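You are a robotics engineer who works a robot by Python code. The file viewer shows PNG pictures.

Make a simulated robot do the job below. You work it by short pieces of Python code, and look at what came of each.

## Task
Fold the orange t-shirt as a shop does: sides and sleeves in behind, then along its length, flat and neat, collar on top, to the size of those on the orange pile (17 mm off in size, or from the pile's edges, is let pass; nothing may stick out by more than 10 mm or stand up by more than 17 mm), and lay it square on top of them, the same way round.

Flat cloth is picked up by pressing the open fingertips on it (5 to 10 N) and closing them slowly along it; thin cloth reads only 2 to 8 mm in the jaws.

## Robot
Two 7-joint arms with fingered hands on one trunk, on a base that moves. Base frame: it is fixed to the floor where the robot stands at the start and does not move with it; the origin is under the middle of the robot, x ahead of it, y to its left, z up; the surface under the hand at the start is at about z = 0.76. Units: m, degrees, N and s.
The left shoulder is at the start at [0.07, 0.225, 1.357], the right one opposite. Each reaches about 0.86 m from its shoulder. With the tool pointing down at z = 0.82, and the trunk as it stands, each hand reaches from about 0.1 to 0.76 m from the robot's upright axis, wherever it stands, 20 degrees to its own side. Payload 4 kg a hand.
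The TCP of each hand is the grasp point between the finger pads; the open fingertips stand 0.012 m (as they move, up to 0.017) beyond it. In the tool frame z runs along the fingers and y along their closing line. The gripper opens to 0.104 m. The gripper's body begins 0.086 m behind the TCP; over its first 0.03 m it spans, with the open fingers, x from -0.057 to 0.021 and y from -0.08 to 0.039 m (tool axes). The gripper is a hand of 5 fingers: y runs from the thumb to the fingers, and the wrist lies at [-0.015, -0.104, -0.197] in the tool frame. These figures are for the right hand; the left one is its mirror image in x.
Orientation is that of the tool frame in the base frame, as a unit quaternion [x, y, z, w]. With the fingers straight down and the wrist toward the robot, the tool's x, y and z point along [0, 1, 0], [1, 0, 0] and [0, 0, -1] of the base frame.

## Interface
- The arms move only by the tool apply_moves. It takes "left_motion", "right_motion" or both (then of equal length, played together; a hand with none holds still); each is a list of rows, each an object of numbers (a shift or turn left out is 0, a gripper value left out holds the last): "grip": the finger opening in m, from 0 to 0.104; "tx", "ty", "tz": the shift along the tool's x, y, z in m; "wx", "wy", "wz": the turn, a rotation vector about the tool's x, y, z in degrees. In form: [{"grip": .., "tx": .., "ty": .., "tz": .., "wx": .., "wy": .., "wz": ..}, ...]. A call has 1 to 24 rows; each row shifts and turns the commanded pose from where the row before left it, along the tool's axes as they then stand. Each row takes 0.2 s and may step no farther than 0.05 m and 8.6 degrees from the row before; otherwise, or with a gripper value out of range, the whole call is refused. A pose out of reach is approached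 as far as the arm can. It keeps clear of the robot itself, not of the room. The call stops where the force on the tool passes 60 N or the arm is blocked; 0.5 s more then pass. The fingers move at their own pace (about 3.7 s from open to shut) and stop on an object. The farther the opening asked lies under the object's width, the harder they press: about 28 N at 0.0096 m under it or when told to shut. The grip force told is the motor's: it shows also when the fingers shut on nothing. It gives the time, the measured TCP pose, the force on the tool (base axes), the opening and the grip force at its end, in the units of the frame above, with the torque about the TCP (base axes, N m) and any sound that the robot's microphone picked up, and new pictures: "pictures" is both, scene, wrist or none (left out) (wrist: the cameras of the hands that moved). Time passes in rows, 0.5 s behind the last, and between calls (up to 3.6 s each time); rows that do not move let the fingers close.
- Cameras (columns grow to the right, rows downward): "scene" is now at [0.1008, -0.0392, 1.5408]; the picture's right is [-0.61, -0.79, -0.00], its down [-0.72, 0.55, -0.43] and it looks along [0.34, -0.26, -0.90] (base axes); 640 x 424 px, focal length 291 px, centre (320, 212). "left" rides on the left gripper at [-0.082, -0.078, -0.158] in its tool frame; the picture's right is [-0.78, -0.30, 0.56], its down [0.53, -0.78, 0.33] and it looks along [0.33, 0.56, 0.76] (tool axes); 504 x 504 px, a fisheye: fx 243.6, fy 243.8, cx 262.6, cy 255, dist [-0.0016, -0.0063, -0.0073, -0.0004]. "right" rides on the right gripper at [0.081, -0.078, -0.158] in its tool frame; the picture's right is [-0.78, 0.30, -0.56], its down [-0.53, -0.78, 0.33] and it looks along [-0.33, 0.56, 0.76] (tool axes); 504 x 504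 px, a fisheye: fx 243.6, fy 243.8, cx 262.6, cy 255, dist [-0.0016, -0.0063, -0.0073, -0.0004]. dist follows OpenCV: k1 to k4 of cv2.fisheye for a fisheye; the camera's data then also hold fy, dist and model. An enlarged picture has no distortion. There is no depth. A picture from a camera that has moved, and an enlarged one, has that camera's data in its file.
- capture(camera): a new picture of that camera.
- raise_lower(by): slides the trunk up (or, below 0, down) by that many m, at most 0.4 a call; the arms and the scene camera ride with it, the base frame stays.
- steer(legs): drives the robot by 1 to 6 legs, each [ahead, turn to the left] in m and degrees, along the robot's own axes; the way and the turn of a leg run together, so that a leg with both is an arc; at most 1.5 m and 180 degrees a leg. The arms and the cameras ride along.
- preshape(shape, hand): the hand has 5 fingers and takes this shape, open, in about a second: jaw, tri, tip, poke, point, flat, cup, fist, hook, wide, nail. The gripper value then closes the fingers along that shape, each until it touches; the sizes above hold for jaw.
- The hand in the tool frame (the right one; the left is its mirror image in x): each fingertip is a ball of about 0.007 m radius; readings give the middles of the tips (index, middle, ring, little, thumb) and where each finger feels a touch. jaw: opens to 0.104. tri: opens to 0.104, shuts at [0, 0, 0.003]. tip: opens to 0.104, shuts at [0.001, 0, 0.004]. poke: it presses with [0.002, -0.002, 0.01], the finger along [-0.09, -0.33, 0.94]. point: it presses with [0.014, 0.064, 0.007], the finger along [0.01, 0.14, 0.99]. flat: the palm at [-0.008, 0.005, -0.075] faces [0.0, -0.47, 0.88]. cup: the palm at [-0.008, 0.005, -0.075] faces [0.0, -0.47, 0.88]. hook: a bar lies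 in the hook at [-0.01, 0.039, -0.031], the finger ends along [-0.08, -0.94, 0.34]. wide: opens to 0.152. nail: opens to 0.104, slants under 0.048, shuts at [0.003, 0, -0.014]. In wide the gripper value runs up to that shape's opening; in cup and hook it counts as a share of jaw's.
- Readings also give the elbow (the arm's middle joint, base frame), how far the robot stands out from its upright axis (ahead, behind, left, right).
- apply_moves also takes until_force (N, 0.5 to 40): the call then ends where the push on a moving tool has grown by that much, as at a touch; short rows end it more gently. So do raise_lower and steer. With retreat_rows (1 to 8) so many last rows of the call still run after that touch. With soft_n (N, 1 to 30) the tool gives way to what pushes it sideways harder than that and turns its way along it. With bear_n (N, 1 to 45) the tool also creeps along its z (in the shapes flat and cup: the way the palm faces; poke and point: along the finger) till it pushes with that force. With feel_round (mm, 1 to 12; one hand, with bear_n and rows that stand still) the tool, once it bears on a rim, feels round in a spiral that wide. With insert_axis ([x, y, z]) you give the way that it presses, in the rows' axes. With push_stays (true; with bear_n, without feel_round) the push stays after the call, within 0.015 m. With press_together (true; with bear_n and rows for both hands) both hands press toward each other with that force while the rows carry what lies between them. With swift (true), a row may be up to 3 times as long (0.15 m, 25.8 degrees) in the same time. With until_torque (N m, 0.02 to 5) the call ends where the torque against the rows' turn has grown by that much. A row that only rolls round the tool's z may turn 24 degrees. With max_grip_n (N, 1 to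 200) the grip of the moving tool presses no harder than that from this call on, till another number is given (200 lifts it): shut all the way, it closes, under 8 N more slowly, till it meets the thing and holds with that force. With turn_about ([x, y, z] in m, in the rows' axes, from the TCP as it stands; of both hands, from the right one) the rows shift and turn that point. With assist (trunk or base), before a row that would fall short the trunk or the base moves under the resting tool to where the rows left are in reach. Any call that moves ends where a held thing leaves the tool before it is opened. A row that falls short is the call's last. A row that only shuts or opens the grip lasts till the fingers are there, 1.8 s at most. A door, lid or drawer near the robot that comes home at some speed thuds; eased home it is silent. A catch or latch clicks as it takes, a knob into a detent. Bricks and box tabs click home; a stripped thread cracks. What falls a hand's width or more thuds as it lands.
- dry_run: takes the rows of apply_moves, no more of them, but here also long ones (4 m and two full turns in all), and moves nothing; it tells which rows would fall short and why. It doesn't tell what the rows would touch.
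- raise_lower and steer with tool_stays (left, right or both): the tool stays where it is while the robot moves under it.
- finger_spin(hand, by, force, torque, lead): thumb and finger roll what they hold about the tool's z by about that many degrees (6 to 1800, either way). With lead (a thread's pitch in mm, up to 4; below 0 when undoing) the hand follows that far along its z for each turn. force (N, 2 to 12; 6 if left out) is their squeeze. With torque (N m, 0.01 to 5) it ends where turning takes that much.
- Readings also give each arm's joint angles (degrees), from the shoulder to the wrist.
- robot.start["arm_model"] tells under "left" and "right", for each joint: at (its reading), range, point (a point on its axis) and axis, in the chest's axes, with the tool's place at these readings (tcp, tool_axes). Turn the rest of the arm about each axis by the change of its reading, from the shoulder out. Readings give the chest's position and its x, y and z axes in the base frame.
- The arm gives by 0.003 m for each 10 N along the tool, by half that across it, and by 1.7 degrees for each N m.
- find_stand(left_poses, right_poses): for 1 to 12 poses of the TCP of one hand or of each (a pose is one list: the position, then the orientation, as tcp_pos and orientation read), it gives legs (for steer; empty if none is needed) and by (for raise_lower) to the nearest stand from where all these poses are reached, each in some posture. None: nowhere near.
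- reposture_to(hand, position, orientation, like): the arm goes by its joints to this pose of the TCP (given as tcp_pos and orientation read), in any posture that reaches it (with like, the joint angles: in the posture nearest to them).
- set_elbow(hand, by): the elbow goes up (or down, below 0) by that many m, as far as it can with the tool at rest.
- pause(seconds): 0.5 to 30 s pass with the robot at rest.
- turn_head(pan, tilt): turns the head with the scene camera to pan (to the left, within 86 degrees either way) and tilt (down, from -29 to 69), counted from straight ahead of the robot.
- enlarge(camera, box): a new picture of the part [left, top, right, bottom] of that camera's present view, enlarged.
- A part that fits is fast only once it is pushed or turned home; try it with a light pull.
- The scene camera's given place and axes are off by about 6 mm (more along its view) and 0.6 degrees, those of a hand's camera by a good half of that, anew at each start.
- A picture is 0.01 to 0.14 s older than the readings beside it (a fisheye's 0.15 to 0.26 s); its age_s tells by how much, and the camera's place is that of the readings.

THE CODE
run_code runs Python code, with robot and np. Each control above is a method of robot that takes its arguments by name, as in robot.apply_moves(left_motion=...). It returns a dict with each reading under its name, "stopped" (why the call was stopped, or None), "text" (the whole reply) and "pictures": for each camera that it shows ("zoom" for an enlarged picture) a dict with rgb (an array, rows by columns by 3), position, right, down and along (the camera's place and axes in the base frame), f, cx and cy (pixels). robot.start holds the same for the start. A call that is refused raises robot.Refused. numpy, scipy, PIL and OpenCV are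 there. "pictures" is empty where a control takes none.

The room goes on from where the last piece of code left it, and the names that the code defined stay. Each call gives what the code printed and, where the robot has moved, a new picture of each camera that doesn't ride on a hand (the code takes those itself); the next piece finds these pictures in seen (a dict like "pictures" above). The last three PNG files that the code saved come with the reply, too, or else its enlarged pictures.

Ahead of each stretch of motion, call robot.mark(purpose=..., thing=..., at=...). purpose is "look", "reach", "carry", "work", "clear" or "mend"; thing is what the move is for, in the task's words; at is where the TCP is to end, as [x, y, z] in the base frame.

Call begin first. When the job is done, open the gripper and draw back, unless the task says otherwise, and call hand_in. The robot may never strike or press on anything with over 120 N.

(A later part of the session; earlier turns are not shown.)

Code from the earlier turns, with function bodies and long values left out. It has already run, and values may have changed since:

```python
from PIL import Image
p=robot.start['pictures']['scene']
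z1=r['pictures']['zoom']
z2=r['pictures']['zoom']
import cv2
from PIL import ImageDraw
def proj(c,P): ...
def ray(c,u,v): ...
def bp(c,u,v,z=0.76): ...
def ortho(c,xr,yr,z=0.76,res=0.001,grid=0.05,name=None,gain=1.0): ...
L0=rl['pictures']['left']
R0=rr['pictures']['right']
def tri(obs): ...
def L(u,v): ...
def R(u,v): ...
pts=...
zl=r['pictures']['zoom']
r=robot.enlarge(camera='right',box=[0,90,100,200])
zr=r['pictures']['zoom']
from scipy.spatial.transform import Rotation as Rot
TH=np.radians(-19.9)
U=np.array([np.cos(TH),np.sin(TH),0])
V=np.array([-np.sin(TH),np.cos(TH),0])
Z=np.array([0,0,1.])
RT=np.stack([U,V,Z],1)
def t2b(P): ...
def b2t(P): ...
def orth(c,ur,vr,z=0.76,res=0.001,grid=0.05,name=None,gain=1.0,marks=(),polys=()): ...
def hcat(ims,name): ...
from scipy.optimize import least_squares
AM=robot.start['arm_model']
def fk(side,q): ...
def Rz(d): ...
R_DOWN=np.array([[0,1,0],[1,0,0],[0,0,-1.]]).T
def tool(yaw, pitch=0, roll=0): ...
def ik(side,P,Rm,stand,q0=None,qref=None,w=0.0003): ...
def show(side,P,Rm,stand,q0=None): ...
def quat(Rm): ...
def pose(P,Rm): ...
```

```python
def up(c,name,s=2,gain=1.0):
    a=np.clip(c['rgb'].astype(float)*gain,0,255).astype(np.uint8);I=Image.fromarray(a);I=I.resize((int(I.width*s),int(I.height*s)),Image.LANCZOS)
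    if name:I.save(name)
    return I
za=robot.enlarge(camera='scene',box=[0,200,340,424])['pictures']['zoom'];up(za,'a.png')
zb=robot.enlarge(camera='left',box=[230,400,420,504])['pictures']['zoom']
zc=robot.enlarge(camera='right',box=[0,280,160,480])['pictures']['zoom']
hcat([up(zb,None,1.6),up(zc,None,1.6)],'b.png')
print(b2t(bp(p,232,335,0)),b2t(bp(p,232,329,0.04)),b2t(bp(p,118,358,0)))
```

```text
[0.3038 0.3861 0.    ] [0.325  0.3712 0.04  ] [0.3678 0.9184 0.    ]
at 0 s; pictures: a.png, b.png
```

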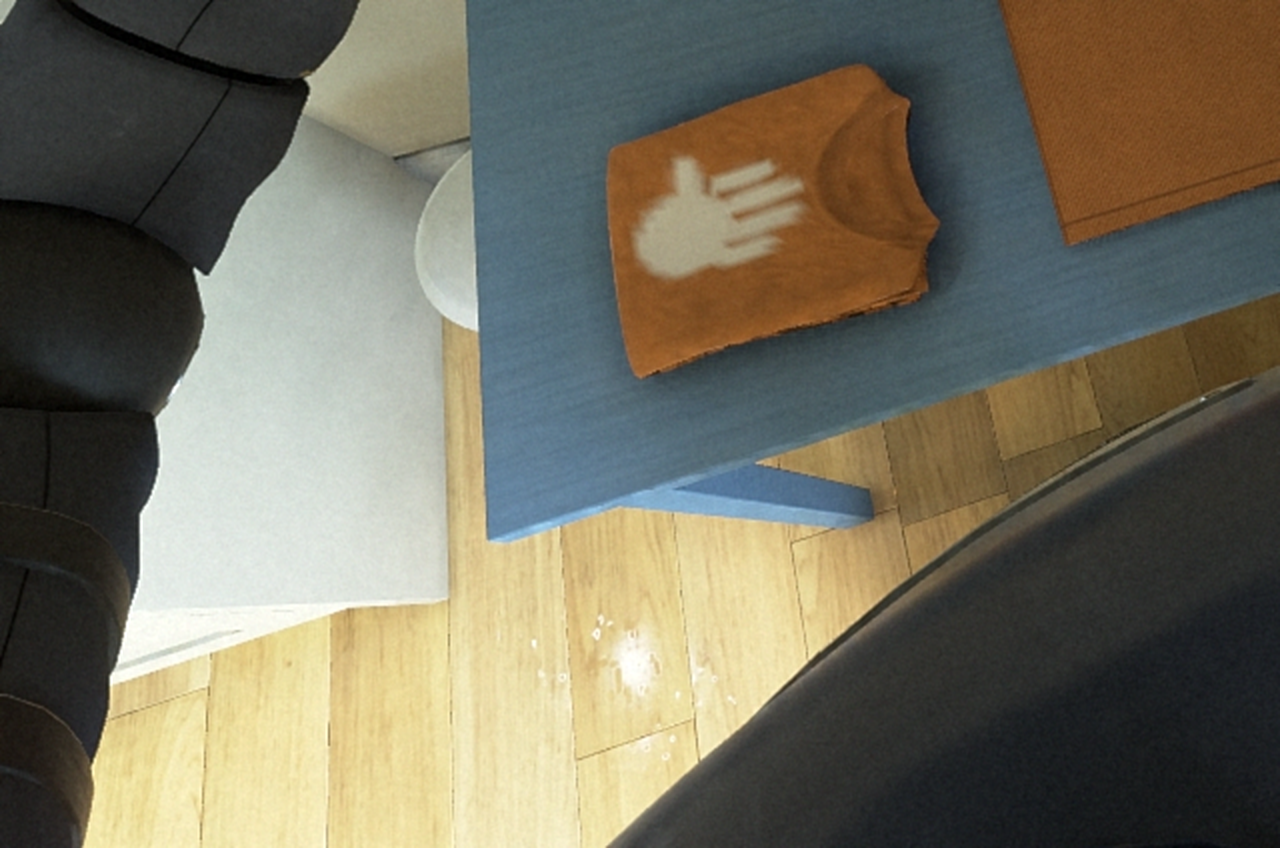

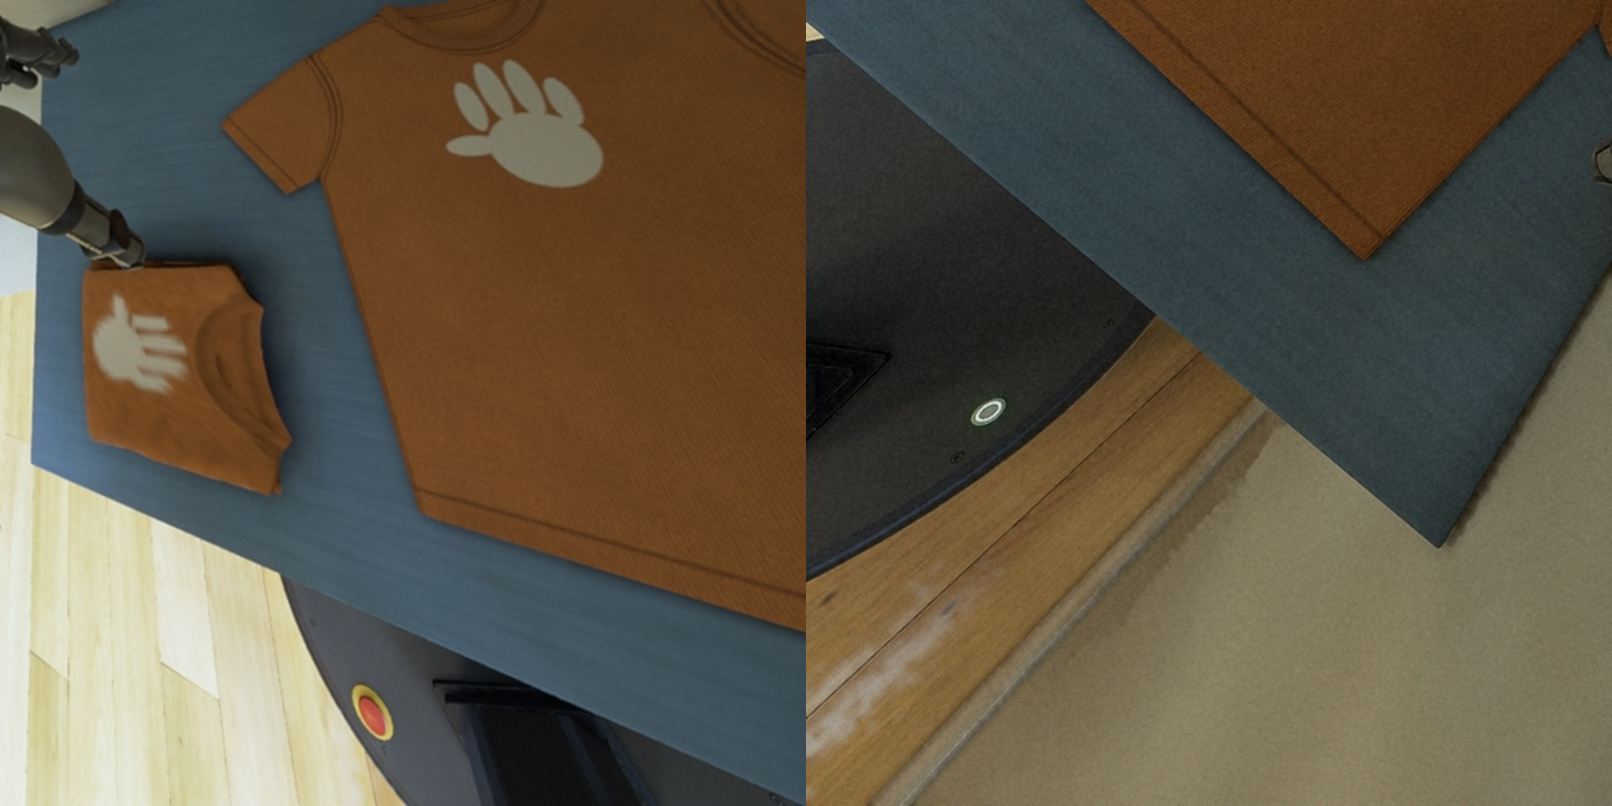

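```python
from scipy.spatial.transform import Slerp
ST=dict(robot.start)
def upd(r):
    for k,v in r.items():
        if k not in('pictures','text'):ST[k]=v
    return r
def cur(side):
    return b2t(ST[side+'_tcp_pos']),RT.T@Rot.from_quat(ST[side+'_orientation']).as_matrix()
def stand_now():
    c=b2t(ST['chest position']);ax=np.array(ST['chest axes'])[0]
    return (c[0],c[1],np.degrees(np.arctan2(ax[1],ax[0]))+19.9,c[2])
def rows_of(start,poses,grips=None):
    P,Rm=start;out=[]
    for i,(Q,S) in enumerate(poses):
        t=Rm.T@(np.array(Q)-P);w=np.degrees(Rot.from_matrix(Rm.T@S).as_rotvec())
        row=dict(tx=float(t[0]),ty=float(t[1]),tz=float(t[2]),wx=float(w[0]),wy=float(w[1]),wz=float(w[2]))
        if grips is not None and grips[i] is not None:row['grip']=float(grips[i])
        out.append(row);P,Rm=np.array(Q),S
    return out
def virt(pose_,st):
    n=stand_now();D=Rz(n[2]-st[2])
    return D@(np.array(pose_[0])-[st[0],st[1],st[3]])+[n[0],n[1],n[3]],D@pose_[1]
def dry(Lp=None,Rp=None,st=None):
    kw={}
    if Lp:kw['left_motion']=rows_of(cur('left'),[virt(x,st) if st else x for x in Lp])
    if Rp:kw['right_motion']=rows_of(cur('right'),[virt(x,st) if st else x for x in Rp])
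    try:r=robot.dry_run(**kw);return r['text']
    except robot.Refused as e:return 'REF '+str(e)
print(stand_now())
for st in [(0,0,-45,1.2),(0.04,-0.03,-40,1.2),(0.05,-0.05,-50,1.25),(0.0,0.0,-60,1.22)]:
    for yw in (-90,-75):
        print(st,yw)
        print(dry([([0.745,-0.224,0.9],tool(yw)),([0.745,-0.224,0.772],tool(yw))],[([0.365,-0.224,0.9],tool(yw)),([0.365,-0.224,0.772],tool(yw))],st))
for uv in [(200,390),(260,340),(330,300),(400,250)]:print(bp(p,*uv,1.40),bp(p,*uv,1.3))
```

```text
(np.float64(0.0002901714904659988), np.float64(-0.00021401052806051564), np.float64(19.9), np.float64(1.3565))
(0, 0, -45, 1.2) -90
right hand would fall short: row 1, 2 (row 1: the arm would meet the robot's body; short by 0.162 m and 13.0 degrees; another posture of the arm reaches the last pose; with assist the robot looks for a place from which the rows are in reach)
left fingertips at the last pose, as now bent (base frame): [[0.722, 0.323, 0.926], [0.735, 0.334, 0.925], [0.747, 0.346, 0.929], [0.756, 0.358, 0.948], [0.643, 0.41, 0.927]]
right fingertips at the last pose, as now bent (base frame): [[0.463, 0.063, 0.925], [0.451, 0.05, 0.924], [0.439, 0.038, 0.928], [0.427, 0.029, 0.947], [0.376, 0.141, 0.926]]
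(0, 0, -45, 1.2) -75
right hand would fall short: row 1, 2 (row 1: the arm would meet the robot's body; short by 0.122 m and 6.0 degrees; another posture of the arm reaches the last pose; with assist the robot looks for a place from which the rows are in reach)
left fingertips at the last pose, as now bent (base frame): [[0.732, 0.334, 0.926], [0.742, 0.348, 0.925], [0.751, 0.363, 0.929], [0.756, 0.377, 0.948], [0.634, 0.398, 0.927]]
right fingertips at the last pose, as now bent (base frame): [[0.471, 0.076, 0.925], [0.463, 0.06, 0.924], [0.455, 0.046, 0.928], [0.445, 0.034, 0.947], [0.366, 0.129, 0.926]]
(0.04, -0.03, -40, 1.2) -90
right hand would fall short: row 1, 2 (row 1: the arm would meet the robot's body; short by 0.146 m and 15.0 degrees; another posture of the arm reaches the last pose; with assist the robot looks for a place from which the rows are in reach)
left fingertips at the last pose, as now bent (base frame): [[0.697, 0.256, 0.926], [0.711, 0.266, 0.925], [0.725, 0.277, 0.929], [0.734, 0.289, 0.948], [0.627, 0.35, 0.927]]
right fingertips at the last pose, as now bent (base frame): [[0.416, 0.019, 0.925], [0.404, 0.008, 0.924], [0.391, -0.003, 0.928], [0.378, -0.011, 0.947], [0.337, 0.105, 0.926]]
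(0.04, -0.03, -40, 1.2) -75
right hand would fall short: row 1 (row 1: joint 4 at its end (1 is at the shoulder); short by 0.31 m and 22.0 degrees; another posture of the arm reaches the last pose; with assist the robot looks for a place from which the rows are in reach)
left fingertips at the last pose, as now bent (base frame): [[0.709, 0.266, 0.926], [0.719, 0.28, 0.925], [0.73, 0.293, 0.929], [0.736, 0.307, 0.948], [0.616, 0.338, 0.927]]
right fingertips at the last pose, as now bent (base frame): [[0.426, 0.032, 0.925], [0.417, 0.017, 0.924], [0.407, 0.003, 0.928], [0.397, -0.008, 0.947], [0.326, 0.094, 0.926]]
(0.05, -0.05, -50, 1.25) -90
right hand would fall short: row 1, 2 (row 1: the arm would meet the robot's body; short by 0.132 m and 10.0 degrees; the last pose is in reach with the trunk moved by -0.1 m; with assist the robot looks for a place from which the rows are in reach)
left fingertips at the last pose, as now bent (base frame): [[0.621, 0.379, 0.876], [0.632, 0.391, 0.875], [0.644, 0.403, 0.879], [0.651, 0.417, 0.898], [0.535, 0.458, 0.877]]
right fingertips at the last pose, as now bent (base frame): [[0.385, 0.096, 0.875], [0.375, 0.083, 0.874], [0.364, 0.07, 0.878], [0.353, 0.06, 0.897], [0.292, 0.167, 0.876]]
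(0.05, -0.05, -50, 1.25) -75
right hand would fall short: row 1 (row 1: joint 4 at its end (1 is at the shoulder); short by 0.376 m and 17.0 degrees; another posture of the arm reaches the last pose; with assist the robot looks for a place from which the rows are in reach)
left fingertips at the last pose, as now bent (base frame): [[0.63, 0.391, 0.876], [0.638, 0.406, 0.875], [0.646, 0.421, 0.879], [0.65, 0.435, 0.898], [0.526, 0.445, 0.877]]
right fingertips at the last pose, as now bent (base frame): [[0.392, 0.11, 0.875], [0.386, 0.094, 0.874], [0.378, 0.079, 0.878], [0.37, 0.066, 0.897], [0.283, 0.154, 0.876]]
(0.0, 0.0, -60, 1.22) -90
right hand would fall short: row 1, 2 (row 1: the arm would meet the robot's body; short by 0.19 m and 9.0 degrees; no clear posture reaches the last pose from here; it does with the tool turned by [29.0, 8.0, 0.0] degrees about the base axes; with assist the robot looks for a place from which the rows are in reach)
left fingertips at the last pose, as now bent (base frame): [[0.614, 0.499, 0.906], [0.623, 0.513, 0.905], [0.632, 0.527, 0.909], [0.637, 0.542, 0.928], [0.515, 0.563, 0.907]]
right fingertips at the last pose, as now bent (base frame): [[0.431, 0.18, 0.905], [0.423, 0.165, 0.904], [0.415, 0.15, 0.908], [0.405, 0.138, 0.927], [0.327, 0.233, 0.906]]
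(0.0, 0.0, -60, 1.22) -75
right hand would fall short: row 1, 2 (row 1: the arm would meet the robot's body; short by 0.146 m and 3.0 degrees; no clear posture reaches the last pose from here; it does with the tool turned by [13.0, 7.0, 0.0] degrees about the base axes; with assist the robot looks for a place from which the rows are in reach)
left fingertips at the last pose, as now bent (base frame): [[0.621, 0.512, 0.906], [0.626, 0.529, 0.905], [0.632, 0.545, 0.909], [0.633, 0.56, 0.928], [0.509, 0.548, 0.907]]
right fingertips at the last pose, as now bent (base frame): [[0.435, 0.195, 0.905], [0.432, 0.178, 0.904], [0.427, 0.161, 0.908], [0.422, 0.148, 0.927], [0.321, 0.219, 0.906]]
[0.1194 0.0093 1.4   ] [0.1327 0.0437 1.3   ]
[ 0.1204 -0.0207  1.4   ] [ 0.1343 -0.0076  1.3   ]
[ 0.1149 -0.0559  1.4   ] [ 0.1249 -0.0678  1.3   ]
[ 0.1125 -0.0991  1.4   ] [ 0.1209 -0.1417  1.3   ]
at 0 s; pictures: scene
```

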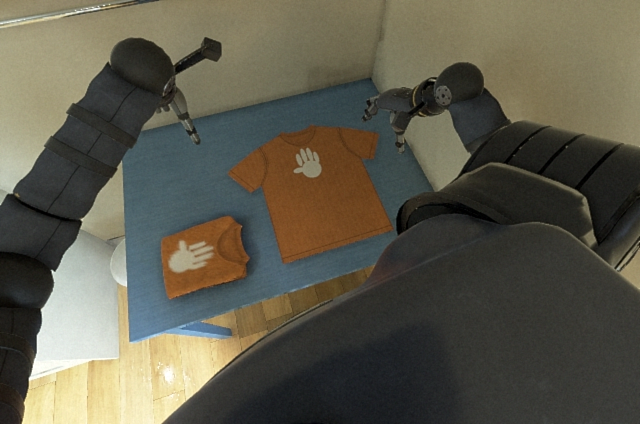

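```python
def ik_sw(side,P,Rm,stand,sw,q0):
    u0,v0,th,h=stand;C=Rz(th);o=np.array([u0,v0,h]);sg=1 if side=='left' else -1
    Pc=C.T@(np.array(P)-o);Rc=C.T@Rm
    S=np.array([0.0698,0.225*sg,0]);W=Pc+Rc@np.array([0.015*sg,-0.104,-0.197])
    n=(W-S)/np.linalg.norm(W-S);dn=np.array([0,0,-1.]);dn=dn-n*(dn@n);dn/=np.linalg.norm(dn);ou=np.cross(dn,n)*-sg
    want=dn*np.cos(np.radians(sw))+ou*np.sin(np.radians(sw))
    def f(q):
        pp,RR,pts=fk(side,q);e=pts[3]-S;e=e-n*(e@n);e/=np.linalg.norm(e)
        return np.r_[(pp-Pc)*100,Rot.from_matrix(RR@Rc.T).as_rotvec()*10,(e-want)*2]
    s=least_squares(f,q0,method='lm');pp,RR,pts=fk(side,s.x)
    q=(s.x+180)%360-180;rg=np.array(AM[side]['range'])
    return q,np.linalg.norm(pp-Pc),C@pts[3]+o,min((q-rg[:,0]).min(),(rg[:,1]-q).min())
def sweep(side,P,Rm,st,sws=(0,30,60,90,120)):
    q=np.array([20,20,0,80,0,-70,0.])
    for sw in sws:
        q,e,el,m=ik_sw(side,P,Rm,st,sw,q);print('  ',side[0],sw,np.round(q),'e %.3f'%e,np.round(el,2),'margin %.0f'%m)
for st in [(0,0,-45,1.2),(0.06,-0.02,-20,1.17),(0.04,-0.03,-35,1.2)]:
    print(st)
    sweep('right',[0.365,-0.224,0.772],tool(-90),st)
    sweep('left',[0.745,-0.224,0.772],tool(-90),st,(20,60))
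    sweep('left',[0.745,-0.224,0.772],tool(-65),st,(20,60))
```

```text
(0, 0, -45, 1.2)
   r 0 [  15.  -21.  -53.   78.  -38. -108.   90.] e 0.000 [ 0.05 -0.18  0.91] margin 2
   r 30 [  32.  -13.  -72.   78.   -8. -116.  109.] e 0.000 [ 0.08 -0.27  0.93] margin -1
   r 60 [  51.  -10.  -92.   78.   24. -113.  130.] e 0.000 [ 0.12 -0.33  1.  ] margin 2
   r 90 [  69.  -14. -112.   78.   51. -101.  146.] e 0.000 [ 0.17 -0.34  1.08] margin 9
   r 120 [  85.  -24. -131.   78.   75.  -84.  155.] e 0.000 [ 0.2  -0.31  1.16] margin -1
   l 20 [ 60.  22.  -8.  14.  56. -64. -79.] e 0.000 [ 0.49 -0.    1.07] margin 12
   l 60 [ 63.  26. -49.  13.  95. -59. -77.] e 0.000 [0.5  0.01 1.07] margin 11
   l 20 [ 42.  22.  -3.  47.  40. -60. -38.] e 0.000 [0.45 0.04 0.99] margin 45
   l 60 [ 49.  36. -44.  47.  70. -47. -27.] e 0.000 [0.49 0.08 1.03] margin 45
(0.06, -0.02, -20, 1.17)
   r 0 [   3.   -3.  -44.  113.  -43. -126.   91.] e 0.000 [ 0.09 -0.24  0.84] margin -11
   r 30 [  23.   11.  -63.  113.   -6. -137.  122.] e 0.000 [ 0.16 -0.35  0.87] margin -22
   r 60 [  47.   17.  -87.  113.   34. -131.  157.] e 0.000 [ 0.24 -0.41  0.95] margin -16
   r 90 [  72.   13. -112.  113.   61. -111.  177.] e 0.000 [ 0.32 -0.41  1.06] margin -5
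   r 120 [  92.    0. -132.  113.   78.  -88. -174.] e 0.000 [ 0.36 -0.36  1.17] margin -2
   l 20 [  73.   -4. -110.    8.  145.  -52.  -77.] e 0.004 [0.48 0.02 1.07] margin 6
   l 60 [  75.   -5. -153.    8. -169.  -51.  -81.] e 0.004 [0.48 0.02 1.07] margin -6
   l 20 [ 55.  -2. -25.  35.  39. -57. -36.] e 0.000 [0.46 0.05 1.  ] margin 21
   l 60 [ 63.   6. -63.  35.  72. -47. -27.] e 0.000 [0.49 0.08 1.03] margin 29
(0.04, -0.03, -35, 1.2)
   r 0 [   9.  -12.  -54.   94.  -39. -117.   94.] e 0.000 [ 0.07 -0.22  0.89] margin -2
   r 30 [  28.   -3.  -72.   94.   -7. -126.  118.] e 0.000 [ 0.12 -0.32  0.91] margin -11
   r 60 [  49.    0.  -93.   94.   28. -121.  144.] e 0.000 [ 0.18 -0.38  0.98] margin -6
   r 90 [  69.   -5. -114.   94.   56. -106.  162.] e 0.000 [ 0.24 -0.39  1.08] margin 9
   r 120 [  87.  -16. -132.   94.   77.  -86.  171.] e 0.000 [ 0.29 -0.34  1.17] margin 1
   l 20 [ 53.  14. -12.  32.  53. -68. -70.] e 0.000 [0.49 0.02 1.02] margin 30
   l 60 [ 59.  23. -53.  32.  90. -57. -66.] e 0.000 [0.51 0.05 1.05] margin 30
   l 20 [ 41.  15. -11.  53.  38. -61. -35.] e 0.000 [0.46 0.05 0.97] margin 38
   l 60 [ 51.  29. -51.  53.  66. -47. -21.] e 0.000 [0.5  0.1  1.02] margin 51
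at 0 s; pictures: none, as the robot has not moved
```

```python
def swivel(side,q=None):
    q=ST[side+'_joint angles'] if q is None else q
    sg=1 if side=='left' else -1
    pp,RR,pts=fk(side,q);S=np.array([0.0698,0.225*sg,0]);W=pp+RR@np.array([0.015*sg,-0.104,-0.197])
    n=(W-S)/np.linalg.norm(W-S);dn=np.array([0,0,-1.]);dn=dn-n*(dn@n);dn/=np.linalg.norm(dn);ou=np.cross(dn,n)*-sg
    e=pts[3]-S;return np.degrees(np.arctan2(e@ou,e@dn))
print('swivel',swivel('left'),swivel('right'))
def short(t):return [l for l in t.split('\n') if 'fingertips' not in l and not l.startswith('at ')]
for st in [(0,0,-45,1.2),(0.04,-0.03,-35,1.2),(0.05,-0.01,-30,1.2)]:
    for yl,yr in ((-80,-50),(-80,-35),(-70,-20)):
        print(st,yl,yr,short(dry([([0.70,-0.18,0.9],tool(yl)),([0.742,-0.224,0.772],tool(yl))],[([0.42,-0.224,0.9],tool(yr+20)),([0.365,-0.224,0.772],tool(yr)),([0.40,-0.22,1.0],tool(yr)),([0.45,-0.25,1.14],tool(yr+10,20))],st)))
    sweep('right',[0.365,-0.224,0.772],tool(-40),st,(15,45))
for th in (20,5,-10,-25,-40):
    print(th);sweep('right',[0.492,-0.283,1.011],tool(20),(0,0,th,1.357),(swivel('right'),));sweep('right',[0.46,-0.20,0.95],tool(-5),(0,0,th,1.357),(swivel('right'),))
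```

```text
swivel 55.88344278289717 46.82084293738113
(0, 0, -45, 1.2) -80 -50 ['REF give rows for one hand, or as many for the one as for the other']
(0, 0, -45, 1.2) -80 -35 ['REF give rows for one hand, or as many for the one as for the other']
(0, 0, -45, 1.2) -70 -20 ['REF give rows for one hand, or as many for the one as for the other']
   r 15 [ 17.  -3. -60.  98. -17. -87.  54.] e 0.000 [-0.01 -0.26  0.89] margin 20
   r 45 [ 37.   4. -80.  98.   2. -91.  77.] e 0.000 [ 0.03 -0.36  0.94] margin 24
(0.04, -0.03, -35, 1.2) -80 -50 ['REF give rows for one hand, or as many for the one as for the other']
(0.04, -0.03, -35, 1.2) -80 -35 ['REF give rows for one hand, or as many for the one as for the other']
(0.04, -0.03, -35, 1.2) -70 -20 ['REF give rows for one hand, or as many for the one as for the other']
   r 15 [ 10.   6. -60. 111. -21. -95.  61.] e 0.000 [ 0.01 -0.31  0.88] margin 20
   r 45 [  33.   14.  -82.  111.   -2. -100.   86.] e 0.000 [ 0.08 -0.41  0.93] margin 15
(0.05, -0.01, -30, 1.2) -80 -50 ['REF give rows for one hand, or as many for the one as for the other']
(0.05, -0.01, -30, 1.2) -80 -35 ['REF give rows for one hand, or as many for the one as for the other']
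(0.05, -0.01, -30, 1.2) -70 -20 ['REF give rows for one hand, or as many for the one as for the other']
   r 15 [  6.  12. -54. 117. -22. -95.  61.] e 0.000 [ 0.01 -0.31  0.88] margin 20
   r 45 [  30.   22.  -78.  117.   -4. -100.   86.] e 0.000 [ 0.08 -0.41  0.93] margin 15
20
   r 46.82084293738113 [-25.  33.  34. 125.  47. -75.  -4.] e 0.000 [ 0.11 -0.4   1.11] margin 19
   r 46.82084293738113 [-25.  33.   4. 132.   6. -75.  45.] e 0.000 [ 0.11 -0.39  1.1 ] margin 12
5
   r 46.82084293738113 [ -1.  42.   2. 118.  43. -74.   3.] e 0.000 [ 0.12 -0.44  1.11] margin 26
   r 46.82084293738113 [  1.  39. -26. 123.   8. -78.  50.] e 0.000 [ 0.13 -0.41  1.09] margin 21
-10
   r 46.82084293738113 [ 25.  37. -28. 108.  43. -72.   5.] e 0.000 [ 0.12 -0.44  1.12] margin 36
   r 46.82084293738113 [ 23.  31. -49. 113.  11. -78.  50.] e 0.000 [ 0.13 -0.41  1.1 ] margin 31
-25
   r 46.82084293738113 [ 42.  23. -47.  94.  45. -69.   2.] e 0.000 [ 0.11 -0.43  1.14] margin 46
   r 46.82084293738113 [ 36.  18. -63. 100.  14. -74.  46.] e 0.000 [ 0.11 -0.39  1.11] margin 41
-40
   r 46.82084293738113 [ 51.   6. -59.  77.  49. -65.  -5.] e 0.000 [ 0.1  -0.4   1.16] margin 29
   r 46.82084293738113 [ 43.   3. -72.  87.  18. -69.  41.] e 0.000 [ 0.09 -0.36  1.12] margin 26
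at 0 s; pictures: none, as the robot has not moved
```

```python
for st in [(0,0,-45,1.2),(0.02,0.0,-40,1.2),(0.04,-0.01,-35,1.2)]:
    print(st)
    for yl in (-85,-70):
        print('  L',yl,short(dry([([0.70,-0.18,0.9],tool(yl)),([0.742,-0.224,0.772],tool(yl)),([0.742,-0.2,0.9],tool(yl)),([0.73,-0.15,1.0],tool(yl+5,10)),([0.71,-0.08,1.14],tool(yl+20,25))],None,st)))
    for yr in (-55,-40,-25):
        print('  R',yr,short(dry(None,[([0.45,-0.2,0.95],tool(-5)),([0.365,-0.224,0.772],tool(yr)),([0.365,-0.2,0.9],tool(yr)),([0.38,-0.22,1.0],tool(yr+5,10)),([0.42,-0.28,1.14],tool(yr+20,25))],st)))
```

```text
(0, 0, -45, 1.2)
  L -85 ['every row is in reach']
  L -70 ['every row is in reach']
  R -55 ['right hand would fall short: row 1, 2, 4, 5 (row 1: the arm would meet the other arm; short by 0.125 m and 8.0 degrees; the last pose is in reach with the trunk moved by -0.05 m; with assist the robot looks for a place from which the rows are in reach)']
  R -40 ['right hand would fall short: row 1, 2, 4, 5 (row 1: the arm would meet the other arm; short by 0.125 m and 8.0 degrees; the last pose is in reach with the trunk moved by -0.05 m; with assist the robot looks for a place from which the rows are in reach)']
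  R -25 ['right hand would fall short: row 1, 2, 4, 5 (row 1: the arm would meet the other arm; short by 0.125 m and 8.0 degrees; the last pose is in reach with the trunk moved by -0.05 m; with assist the robot looks for a place from which the rows are in reach)']
(0.02, 0.0, -40, 1.2)
  L -85 ['every row is in reach']
  L -70 ['every row is in reach']
  R -55 ['right hand would fall short: row 1, 2, 3, 4, 5 (row 1: the arm would meet the other arm; short by 0.08 m and 5.0 degrees; the last pose is in reach with the trunk moved by -0.05 m; with assist the robot looks for a place from which the rows are in reach)']
  R -40 ['right hand would fall short: row 1, 2, 4, 5 (row 1: the arm would meet the other arm; short by 0.08 m and 5.0 degrees; the last pose is in reach with the trunk moved by -0.05 m; with assist the robot looks for a place from which the rows are in reach)']
  R -25 ['right hand would fall short: row 1, 2, 4, 5 (row 1: the arm would meet the other arm; short by 0.08 m and 5.0 degrees; the last pose is in reach with the trunk moved by -0.05 m; with assist the robot looks for a place from which the rows are in reach)']
(0.04, -0.01, -35, 1.2)
  L -85 ['every row is in reach']
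  L -70 ['every row is in reach']
  R -55 ['right hand would fall short: row 1, 4, 5 (row 1: the arm would meet the other arm; short by 0.033 m and 2.0 degrees; another posture of the arm reaches the last pose; with assist the robot looks for a place from which the rows are in reach)']
  R -40 ['right hand would fall short: row 1, 4, 5 (row 1: the arm would meet the other arm; short by 0.033 m and 2.0 degrees; another posture of the arm reaches the last pose; with assist the robot looks for a place from which the rows are in reach)']
  R -25 ['right hand would fall short: row 1, 4, 5 (row 1: the arm would meet the other arm; short by 0.033 m and 2.0 degrees; another posture of the arm reaches the last pose; with assist the robot looks for a place from which the rows are in reach)']
at 0 s; pictures: scene
```

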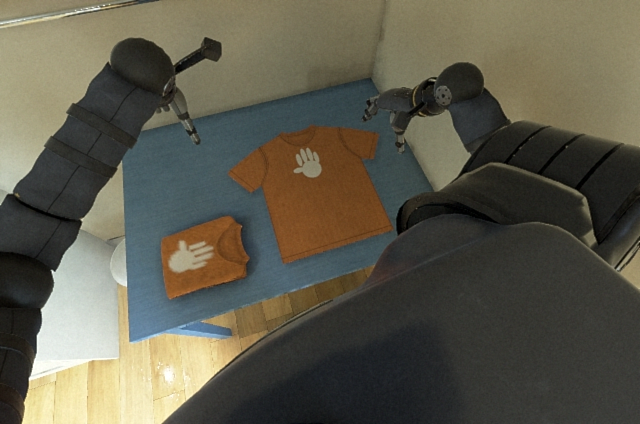

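```python
for st in [(0,0,-45,1.2),(0.02,0.0,-40,1.2)]:
    print(st)
    yl=-85
    for yr in (-60,-45,-30):
        for pt in (0,20):
            Lp=[([0.65,0.0,0.95],tool(-30)),([0.70,-0.18,0.9],tool(yl)),([0.742,-0.224,0.772],tool(yl)),([0.742,-0.2,0.9],tool(yl)),([0.73,-0.15,1.0],tool(yl+5,pt/2)),([0.71,-0.08,1.14],tool(yl+20,pt))]
            Rp=[([0.48,-0.25,0.87],tool(10)),([0.42,-0.22,0.85],tool(-10)),([0.365,-0.224,0.772],tool(yr)),([0.365,-0.2,0.9],tool(yr)),([0.365,-0.22,1.0],tool(yr+10,pt/2)),([0.39,-0.28,1.14],tool(yr+25,pt))]
            print('  ',yr,pt,short(dry(Lp,Rp,st)))
```

```text
(0, 0, -45, 1.2)
   -60 0 ['every row is in reach']
   -60 20 ['every row is in reach']
   -45 0 ['every row is in reach']
   -45 20 ['every row is in reach']
   -30 0 ['every row is in reach']
   -30 20 ['every row is in reach']
(0.02, 0.0, -40, 1.2)
   -60 0 ["right hand would fall short: row 4, 5, 6 (row 4: the arm would meet the robot's body; short by 0.049 m and 0.0 degrees; another posture of the arm reaches the last pose; with assist the robot looks for a place from which the rows are in reach)"]
   -60 20 ["right hand would fall short: row 4, 5, 6 (row 4: the arm would meet the robot's body; short by 0.049 m and 0.0 degrees; another posture of the arm reaches the last pose; with assist the robot looks for a place from which the rows are in reach)"]
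   -45 0 ["right hand would fall short: row 4, 5, 6 (row 4: the arm would meet the robot's body; short by 0.004 m and 0.0 degrees; another posture of the arm reaches the last pose; with assist the robot looks for a place from which the rows are in reach)"]
   -45 20 ["right hand would fall short: row 4, 5, 6 (row 4: the arm would meet the robot's body; short by 0.004 m and 0.0 degrees; another posture of the arm reaches the last pose; with assist the robot looks for a place from which the rows are in reach)"]
   -30 0 ['every row is in reach']
   -30 20 ['every row is in reach']
at 0 s; pictures: scene
```

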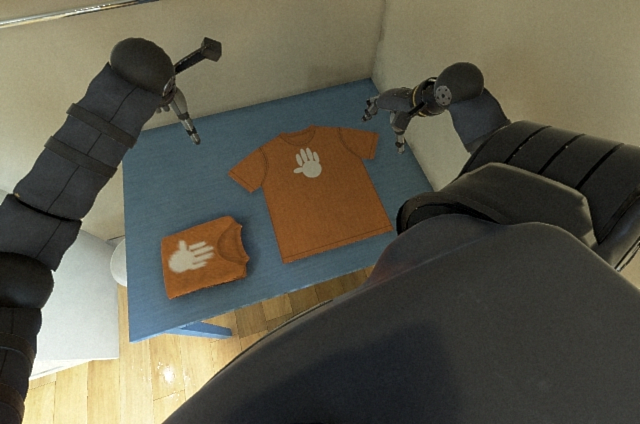

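```python
from scipy.interpolate import PchipInterpolator,CubicSpline
from scipy.spatial.transform import RotationSpline
def rep(r=None):
    if r is not None:
        upd(r)
        print('t',ST['time_s'],'stopped:',r.get('stopped'),'stand',np.round(stand_now(),3))
    for s in('left','right'):
        P,Rm=cur(s);y=Rm[:,1];z=Rm[:,2]
        print(' ',s[0],np.round(P,4),'yaw %.1f tilt %.1f'%(np.degrees(np.arctan2(y[1],y[0])),np.degrees(np.arccos(np.clip(-z[2],-1,1)))),'w',ST[s+'_width'],'gf',ST[s+'_finger_force'],'F',np.round(b2t(ST[s+'_wrist_force']),1),'elb',np.round(b2t(ST[s+'_elbow']),3),'q',np.round(ST[s+'_joint angles']))
def spline(start,wps,ts=None):
    ps=[start]+list(wps);P=np.array([x[0] for x in ps],float);Rs=Rot.from_matrix(np.array([x[1] for x in ps]))
    if ts is None:
        d=[max(np.linalg.norm(P[i+1]-P[i]),(Rs[i].inv()*Rs[i+1]).magnitude()*0.3,1e-4) for i in range(len(P)-1)]
        ts=np.r_[0,np.cumsum(d)]/sum(d)
    fp=PchipInterpolator(ts,P);rv=(Rs[0].inv()*Rs).as_rotvec();fr=PchipInterpolator(ts,rv)
    return lambda s:(fp(s),(Rs[0]*Rot.from_rotvec(fr(s))).as_matrix())
def ease(n,a=0.25):
    t=(np.arange(n)+0.5)/n;v=np.minimum(1,np.minimum(t,1-t)/a);return np.cumsum(v)/v.sum()
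def plan(Lw=None,Rw=None,n=None,gl=None,gr=None,ts=None,a=0.25):
    fs={s:spline(cur(s),w,ts) for s,w in(('left',Lw),('right',Rw)) if w}
    for m in([n] if n else range(2,25)):
        kw={};ok=True
        for s,f in fs.items():
            g={'left':gl,'right':gr}[s]
            rows=rows_of(cur(s),[f(min(x,1)) for x in ease(m,a)],[g]*m)
            ok&=all(np.hypot(np.hypot(r['tx'],r['ty']),r['tz'])<0.047 and np.hypot(np.hypot(r['wx'],r['wy']),r['wz'])<8.3 for r in rows)
            kw[s+'_motion']=rows
        if ok:return kw
    raise ValueError('too long')
def go(Lw=None,Rw=None,n=None,gl=None,gr=None,ts=None,a=0.25,check=True,**k):
    kw=plan(Lw,Rw,n,gl,gr,ts,a)
    if check:
        t=robot.dry_run(**kw)['text']
        if 'every row is in reach' not in t:raise RuntimeError(str(short(t)))
    r=robot.apply_moves(**kw,**k);rep(r);return r
def mark(purpose,thing,P):robot.mark(purpose=purpose,thing=thing,at=[float(x) for x in t2b(P)])
mark('reach','orange t-shirt',[0.365,-0.224,0.772])
r=go([([0.60,0.07,1.083],tool(-15))],[([0.46,-0.20,1.0],tool(-3))],gl=0.044,gr=0.044)
r=robot.steer(legs=[[0,-25]],tool_stays='both');rep(r);print(r['text'])
```

```text
t 1.7 stopped: None stand [ 0.    -0.    19.9    1.356]
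  l [0.6001 0.0698 1.083 ] yaw -15.1 tilt 0.3 w 0.0437 gf 0.0 F [-0.3  2.9  1. ] elb [0.278 0.318 1.22 ] q [ 64.  -0. -67.  74.  39. -72.  32.]
  r [ 0.4608 -0.1999  1.0005] yaw -2.9 tilt 0.2 w 0.0437 gf 0.1 F [ 0.3 -2.2 -0.1] elb [ 0.101 -0.321  1.057] q [-19.  19.  14. 138.   9. -87.  24.]
t 6.1 stopped: None stand [ 0.     0.    -5.104  1.357]
  l [0.6005 0.0704 1.0832] yaw -14.9 tilt 0.3 w 0.0437 gf 0.0 F [-0.1  1.8  0.5] elb [0.344 0.367 1.206] q [ 56.  34. -58. 102.  38. -79.  45.]
  r [ 0.4607 -0.1995  0.9998] yaw -2.9 tilt 0.1 w 0.0434 gf 0.1 F [-1.8 -1.8 -0.3] elb [ 0.103 -0.293  1.037] q [  7.  11. -17. 122.   2. -90.  18.]
time_s: 6.1
left_tcp_pos: [0.5886, -0.1382, 1.0832]
left_orientation: [0.886, 0.463, 0.002, -0.001]
left_wrist_force: [0.5, 1.7, 0.5]
left_torque: [-0.19, 0.23, 0.03]
left_width: 0.0437
left_finger_force: 0.0
left_shape: jaw
left_fingertips: [[-0.0065, 0.029, 0.0038], [0.0109, 0.0293, 0.0051], [0.0271, 0.03, -0.0004], [0.0413, 0.0305, -0.0121], [0.0003, -0.03, 0.003]]
left_joint angles: [55.7, 34.1, -57.8, 102.1, 37.6, -79.4, 45.4]
left_elbow: [0.448, 0.228, 1.206]
right_tcp_pos: [0.3653, -0.3444, 0.9998]
right_orientation: [0.833, 0.553, 0.0, 0.001]
right_wrist_force: [-2.3, -1.1, -0.3]
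right_torque: [0.14, -0.39, 0.07]
right_width: 0.0434
right_finger_force: 0.1
right_shape: jaw
right_fingertips: [[0.0065, 0.0289, 0.0045], [-0.011, 0.0292, 0.0043], [-0.0267, 0.0297, 0.0001], [-0.0415, 0.0304, -0.0117], [0.0006, -0.03, 0.0025]]
right_joint angles: [6.9, 11.0, -16.8, 122.1, 1.9, -89.7, 18.3]
right_elbow: [-0.003, -0.31, 1.037]
trunk travel left (down, up): [-0.852, 0.088]
robot x, y, heading: [-0.0004, -0.0019, -24.9]
stands out: [0.66, 0.27, 0.47, 0.34]
chest position: [0.0004, -0.0, 1.3569]
chest axes: [[0.9063, -0.4227, -0.0003], [0.4227, 0.9063, -0.0002], [0.0003, 0.0, 1.0]]
head pan, tilt: [-37.5, 64.5]
at 6 s; pictures: scene
```

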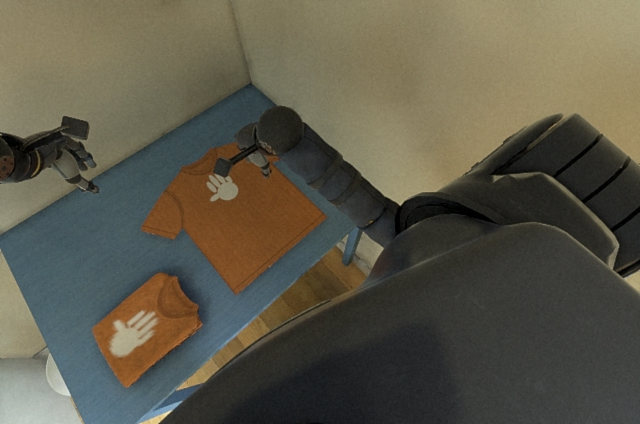

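```python
r=robot.steer(legs=[[0,-40]],tool_stays='both');rep(r)
r=robot.raise_lower(by=-0.157);rep(r)
r=robot.turn_head(pan=22,tilt=50);rep(r)
S1=r['pictures']['scene']
```

```text
t 10.8 stopped: None stand [  0.      0.    -30.908   1.356]
  l [0.6011 0.0654 1.0834] yaw -15.3 tilt 0.4 w 0.0437 gf 0.0 F [1.3 1.4 1.4] elb [0.394 0.397 1.292] q [ 36.  77. -45. 123.  44. -70.  63.]
  r [ 0.4591 -0.2038  0.9994] yaw -3.8 tilt 0.1 w 0.0434 gf 0.1 F [-0.1 -1.3 -0.3] elb [ 0.081 -0.258  1.056] q [ 21.  -6. -37. 101.   1. -84.  12.]
t 13.3 stopped: None stand [ -0.      0.    -30.895   1.2  ]
  l [0.6009 0.066  0.9273] yaw -15.3 tilt 0.4 w 0.0437 gf 0.1 F [0.3 1.2 0.3] elb [0.394 0.397 1.135] q [ 36.  77. -45. 123.  44. -70.  63.]
  r [ 0.4592 -0.2033  0.8429] yaw -3.8 tilt 0.1 w 0.0434 gf 0.0 F [-0.9  1.3  1.4] elb [ 0.08  -0.257  0.9  ] q [ 21.  -6. -37. 101.   1. -84.  12.]
t 14.9 stopped: None stand [  0.      0.    -30.895   1.2  ]
  l [0.6012 0.0659 0.9265] yaw -15.3 tilt 0.4 w 0.0437 gf 0.0 F [-0.   1.8  0. ] elb [0.393 0.397 1.135] q [ 36.  77. -45. 123.  44. -70.  63.]
  r [ 0.4594 -0.2034  0.8421] yaw -3.8 tilt 0.1 w 0.0434 gf 0.1 F [-1.   0.6  2. ] elb [ 0.08  -0.257  0.9  ] q [ 21.  -6. -37. 101.   1. -84.  12.]
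at 15 s; pictures: scene
```

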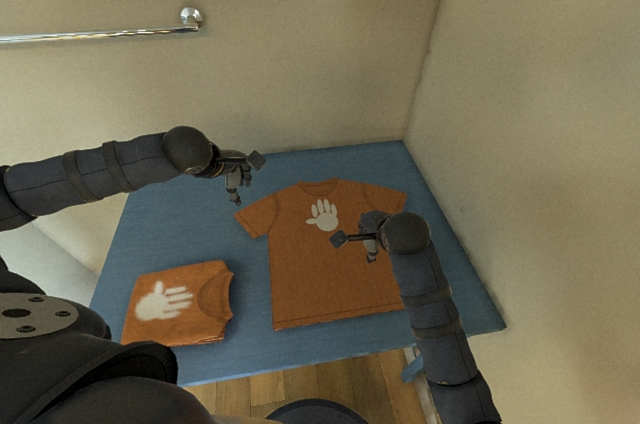

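```python
for yl in(-80,-70,-60):
  for yr in (-50,-35):
    Lp=[([0.73,-0.2,0.85],tool(yl)),([0.742,-0.224,0.772],tool(yl)),([0.742,-0.2,0.9],tool(yl)),([0.73,-0.15,1.0],tool(yl+5,10)),([0.71,-0.08,1.14],tool(yl+20,20))]
    Rp=[([0.375,-0.224,0.81],tool(yr)),([0.365,-0.224,0.772],tool(yr)),([0.365,-0.21,0.9],tool(yr)),([0.365,-0.23,1.0],tool(yr+10,10)),([0.39,-0.28,1.14],tool(yr+25,20))]
    print('  ',yl,yr,short(dry(Lp,Rp)))
print(swivel('right'))
def cap(c):return robot.capture(camera=c)['pictures'][c]
def zoom(c,box):return robot.enlarge(camera=c,box=[int(b) for b in box])['pictures']['zoom']
L1=cap('left');R1=cap('right')
hcat([orth(R1,(0.3,0.85),(-0.43,0.17),z=0.763,res=0.0007,gain=1.7),orth(L1,(0.3,0.85),(-0.43,0.17),z=0.763,res=0.0007,gain=1.7)],'a.png')
hcat([up(L1,None,1.6),up(R1,None,1.6)],'b.png')
```

```text
-80 -50 ['left hand would fall short: row 2, 3 (row 2: the arm is stretched; short by 0.048 m and 0.0 degrees; another posture of the arm reaches the last pose; with assist the robot looks for a place from which the rows are in reach)']
   -80 -35 ['left hand would fall short: row 2, 3 (row 2: the arm is stretched; short by 0.048 m and 0.0 degrees; another posture of the arm reaches the last pose; with assist the robot looks for a place from which the rows are in reach)']
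   -70 -50 ['left hand would fall short: row 2 (row 2: the arm is stretched; short by 0.019 m and 0.0 degrees; another posture of the arm reaches the last pose; with assist the robot looks for a place from which the rows are in reach)']
   -70 -35 ['left hand would fall short: row 2 (row 2: the arm is stretched; short by 0.019 m and 0.0 degrees; another posture of the arm reaches the last pose; with assist the robot looks for a place from which the rows are in reach)']
   -60 -50 ['every row is in reach']
   -60 -35 ['every row is in reach']
8.495381016485723
at 15 s; pictures: scene, a.png, b.png
```

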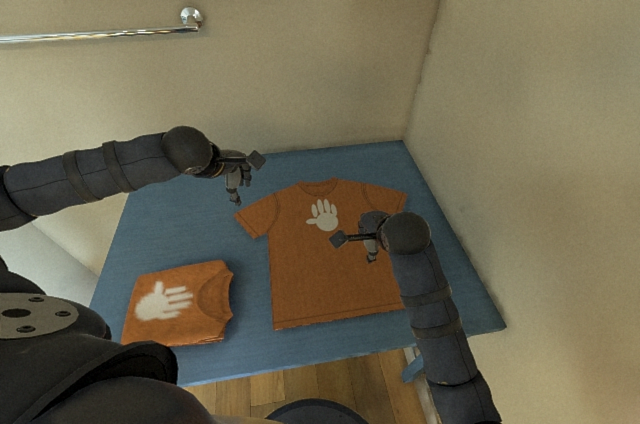

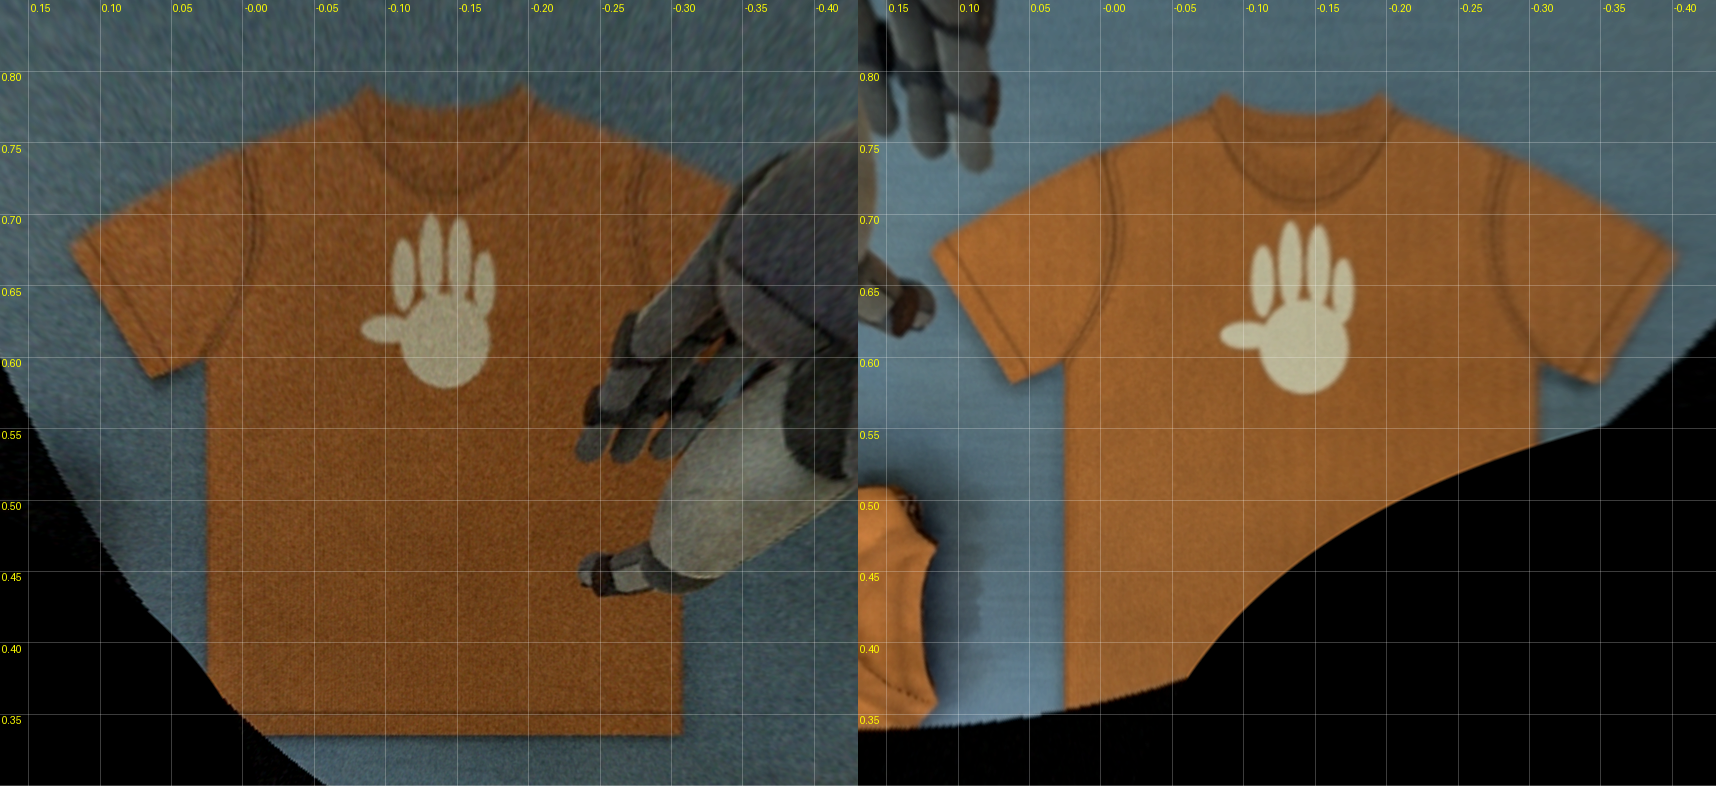

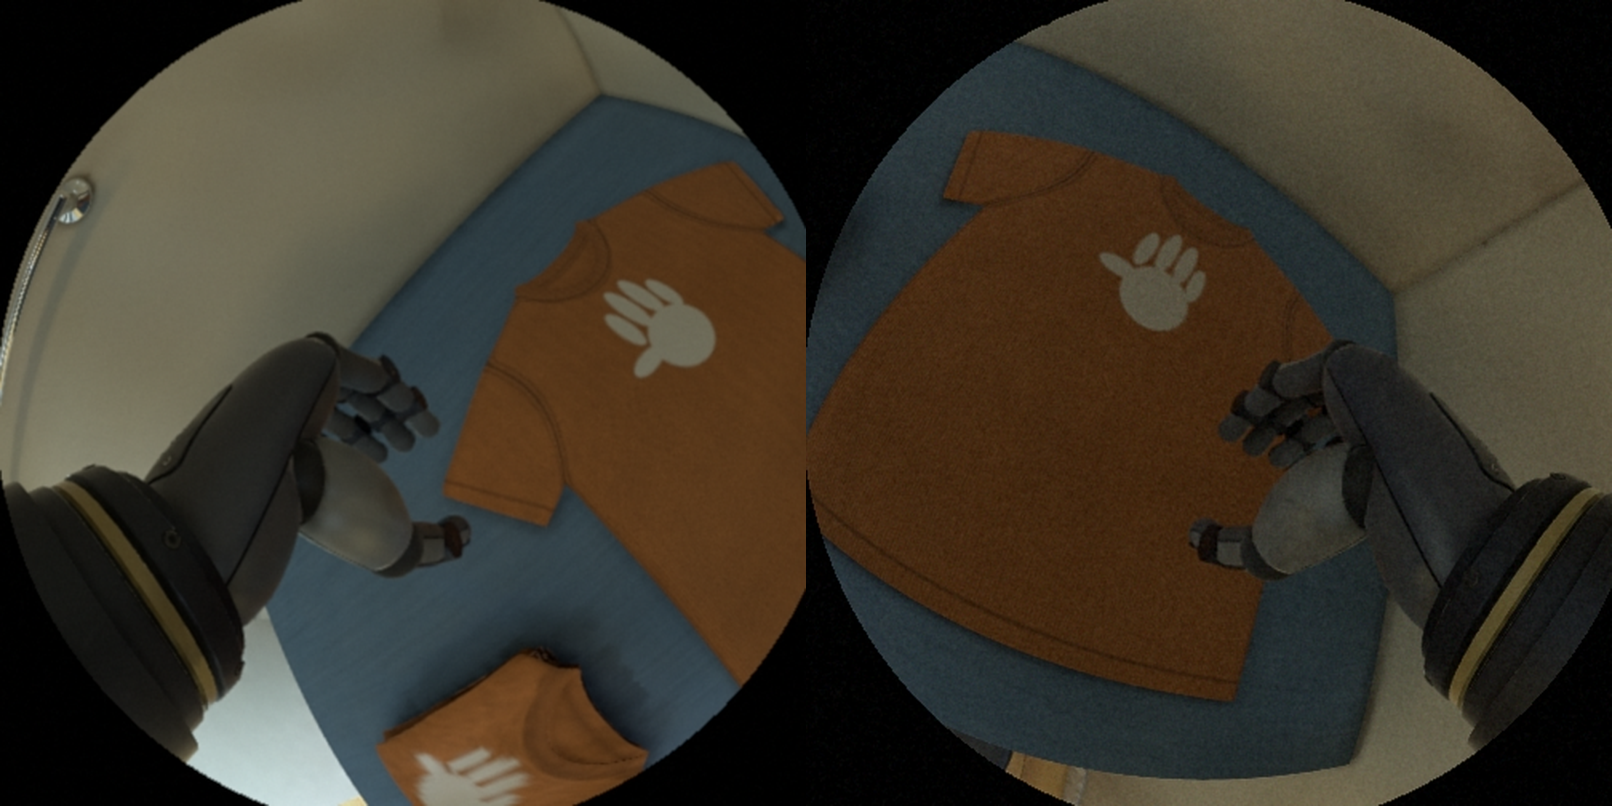

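```python
for st in [(0.025,-0.017,-37,1.2),(0.0,0.0,-40,1.2),(0.035,-0.02,-31,1.2)]:
  for yl,yr in((-80,-50),(-72,-40)):
    Lp=[([0.73,-0.2,0.85],tool(yl)),([0.738,-0.229,0.765],tool(yl)),([0.738,-0.21,0.9],tool(yl)),([0.73,-0.15,1.0],tool(yl+5,10)),([0.71,-0.08,1.14],tool(yl+20,20))]
    Rp=[([0.375,-0.229,0.81],tool(yr)),([0.36,-0.229,0.765],tool(yr)),([0.36,-0.21,0.9],tool(yr)),([0.365,-0.23,1.0],tool(yr+10,10)),([0.39,-0.28,1.14],tool(yr+25,20))]
    print(st,yl,yr,short(dry(Lp,Rp,st)))
```

```text
(0.025, -0.017, -37, 1.2) -80 -50 ['every row is in reach']
(0.025, -0.017, -37, 1.2) -72 -40 ['every row is in reach']
(0.0, 0.0, -40, 1.2) -80 -50 ['every row is in reach']
(0.0, 0.0, -40, 1.2) -72 -40 ['every row is in reach']
(0.035, -0.02, -31, 1.2) -80 -50 ['every row is in reach']
(0.035, -0.02, -31, 1.2) -72 -40 ['every row is in reach']
at 15 s; pictures: scene
```

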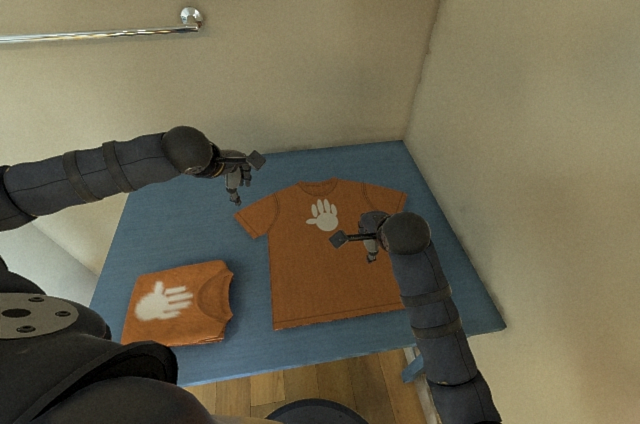

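```python
mark('reach','orange t-shirt',[0.737,-0.229,0.772])
r=robot.steer(legs=[[0.03,-6]]);rep(r)
YL,YR=-80,-50
r=go([([0.725,-0.19,0.84],tool(YL+8)),([0.737,-0.229,0.792],tool(YL))],[([0.375,-0.232,0.815],tool(YR+6)),([0.360,-0.229,0.792],tool(YR))],n=14,ts=[0,0.75,1])
L1=cap('left');R1=cap('right')
def tips(side):
    P,Rm=cur(side);return [P+Rm@np.array(t) for t in ST[side+'_fingertips']]
hcat([orth(R1,(0.3,0.5),(-0.35,-0.1),z=0.763,res=0.0003,grid=0.02,gain=1.7,marks=tips('right')),orth(L1,(0.62,0.82),(-0.35,-0.1),z=0.763,res=0.0003,grid=0.02,gain=1.7,marks=tips('left'))],'a.png')
hcat([up(L1,None,1.6),up(R1,None,1.6)],'b.png')
```

```text
t 16.5 stopped: None stand [  0.024  -0.015 -36.829   1.2  ]
  l [ 0.6287 -0.0127  0.9268] yaw -21.3 tilt 0.2 w 0.0437 gf 0.1 F [0.2 1.4 0. ] elb [0.458 0.337 1.135] q [ 36.  77. -45. 123.  44. -70.  63.]
  r [ 0.4602 -0.2657  0.8428] yaw -9.7 tilt 0.3 w 0.0434 gf 0.1 F [-0.2 -0.1 -0.5] elb [ 0.078 -0.281  0.9  ] q [ 21.  -6. -37. 101.   1. -84.  12.]
t 19.7 stopped: None stand [  0.025  -0.016 -36.85    1.199]
  l [ 0.7372 -0.2299  0.7915] yaw -79.9 tilt 0.1 w 0.0437 gf 0.1 F [1.5 1.7 0.7] elb [0.504 0.077 1.044] q [ 57.  27. -51.  42.  80. -53. -46.]
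  r [ 0.3603 -0.2299  0.7919] yaw -50.1 tilt 0.0 w 0.0434 gf 0.0 F [-0.6 -0.   1.7] elb [ 0.011 -0.263  0.876] q [  10.   -1.  -55.  109.  -27. -100.   61.]
at 20 s; pictures: scene, a.png, b.png
```

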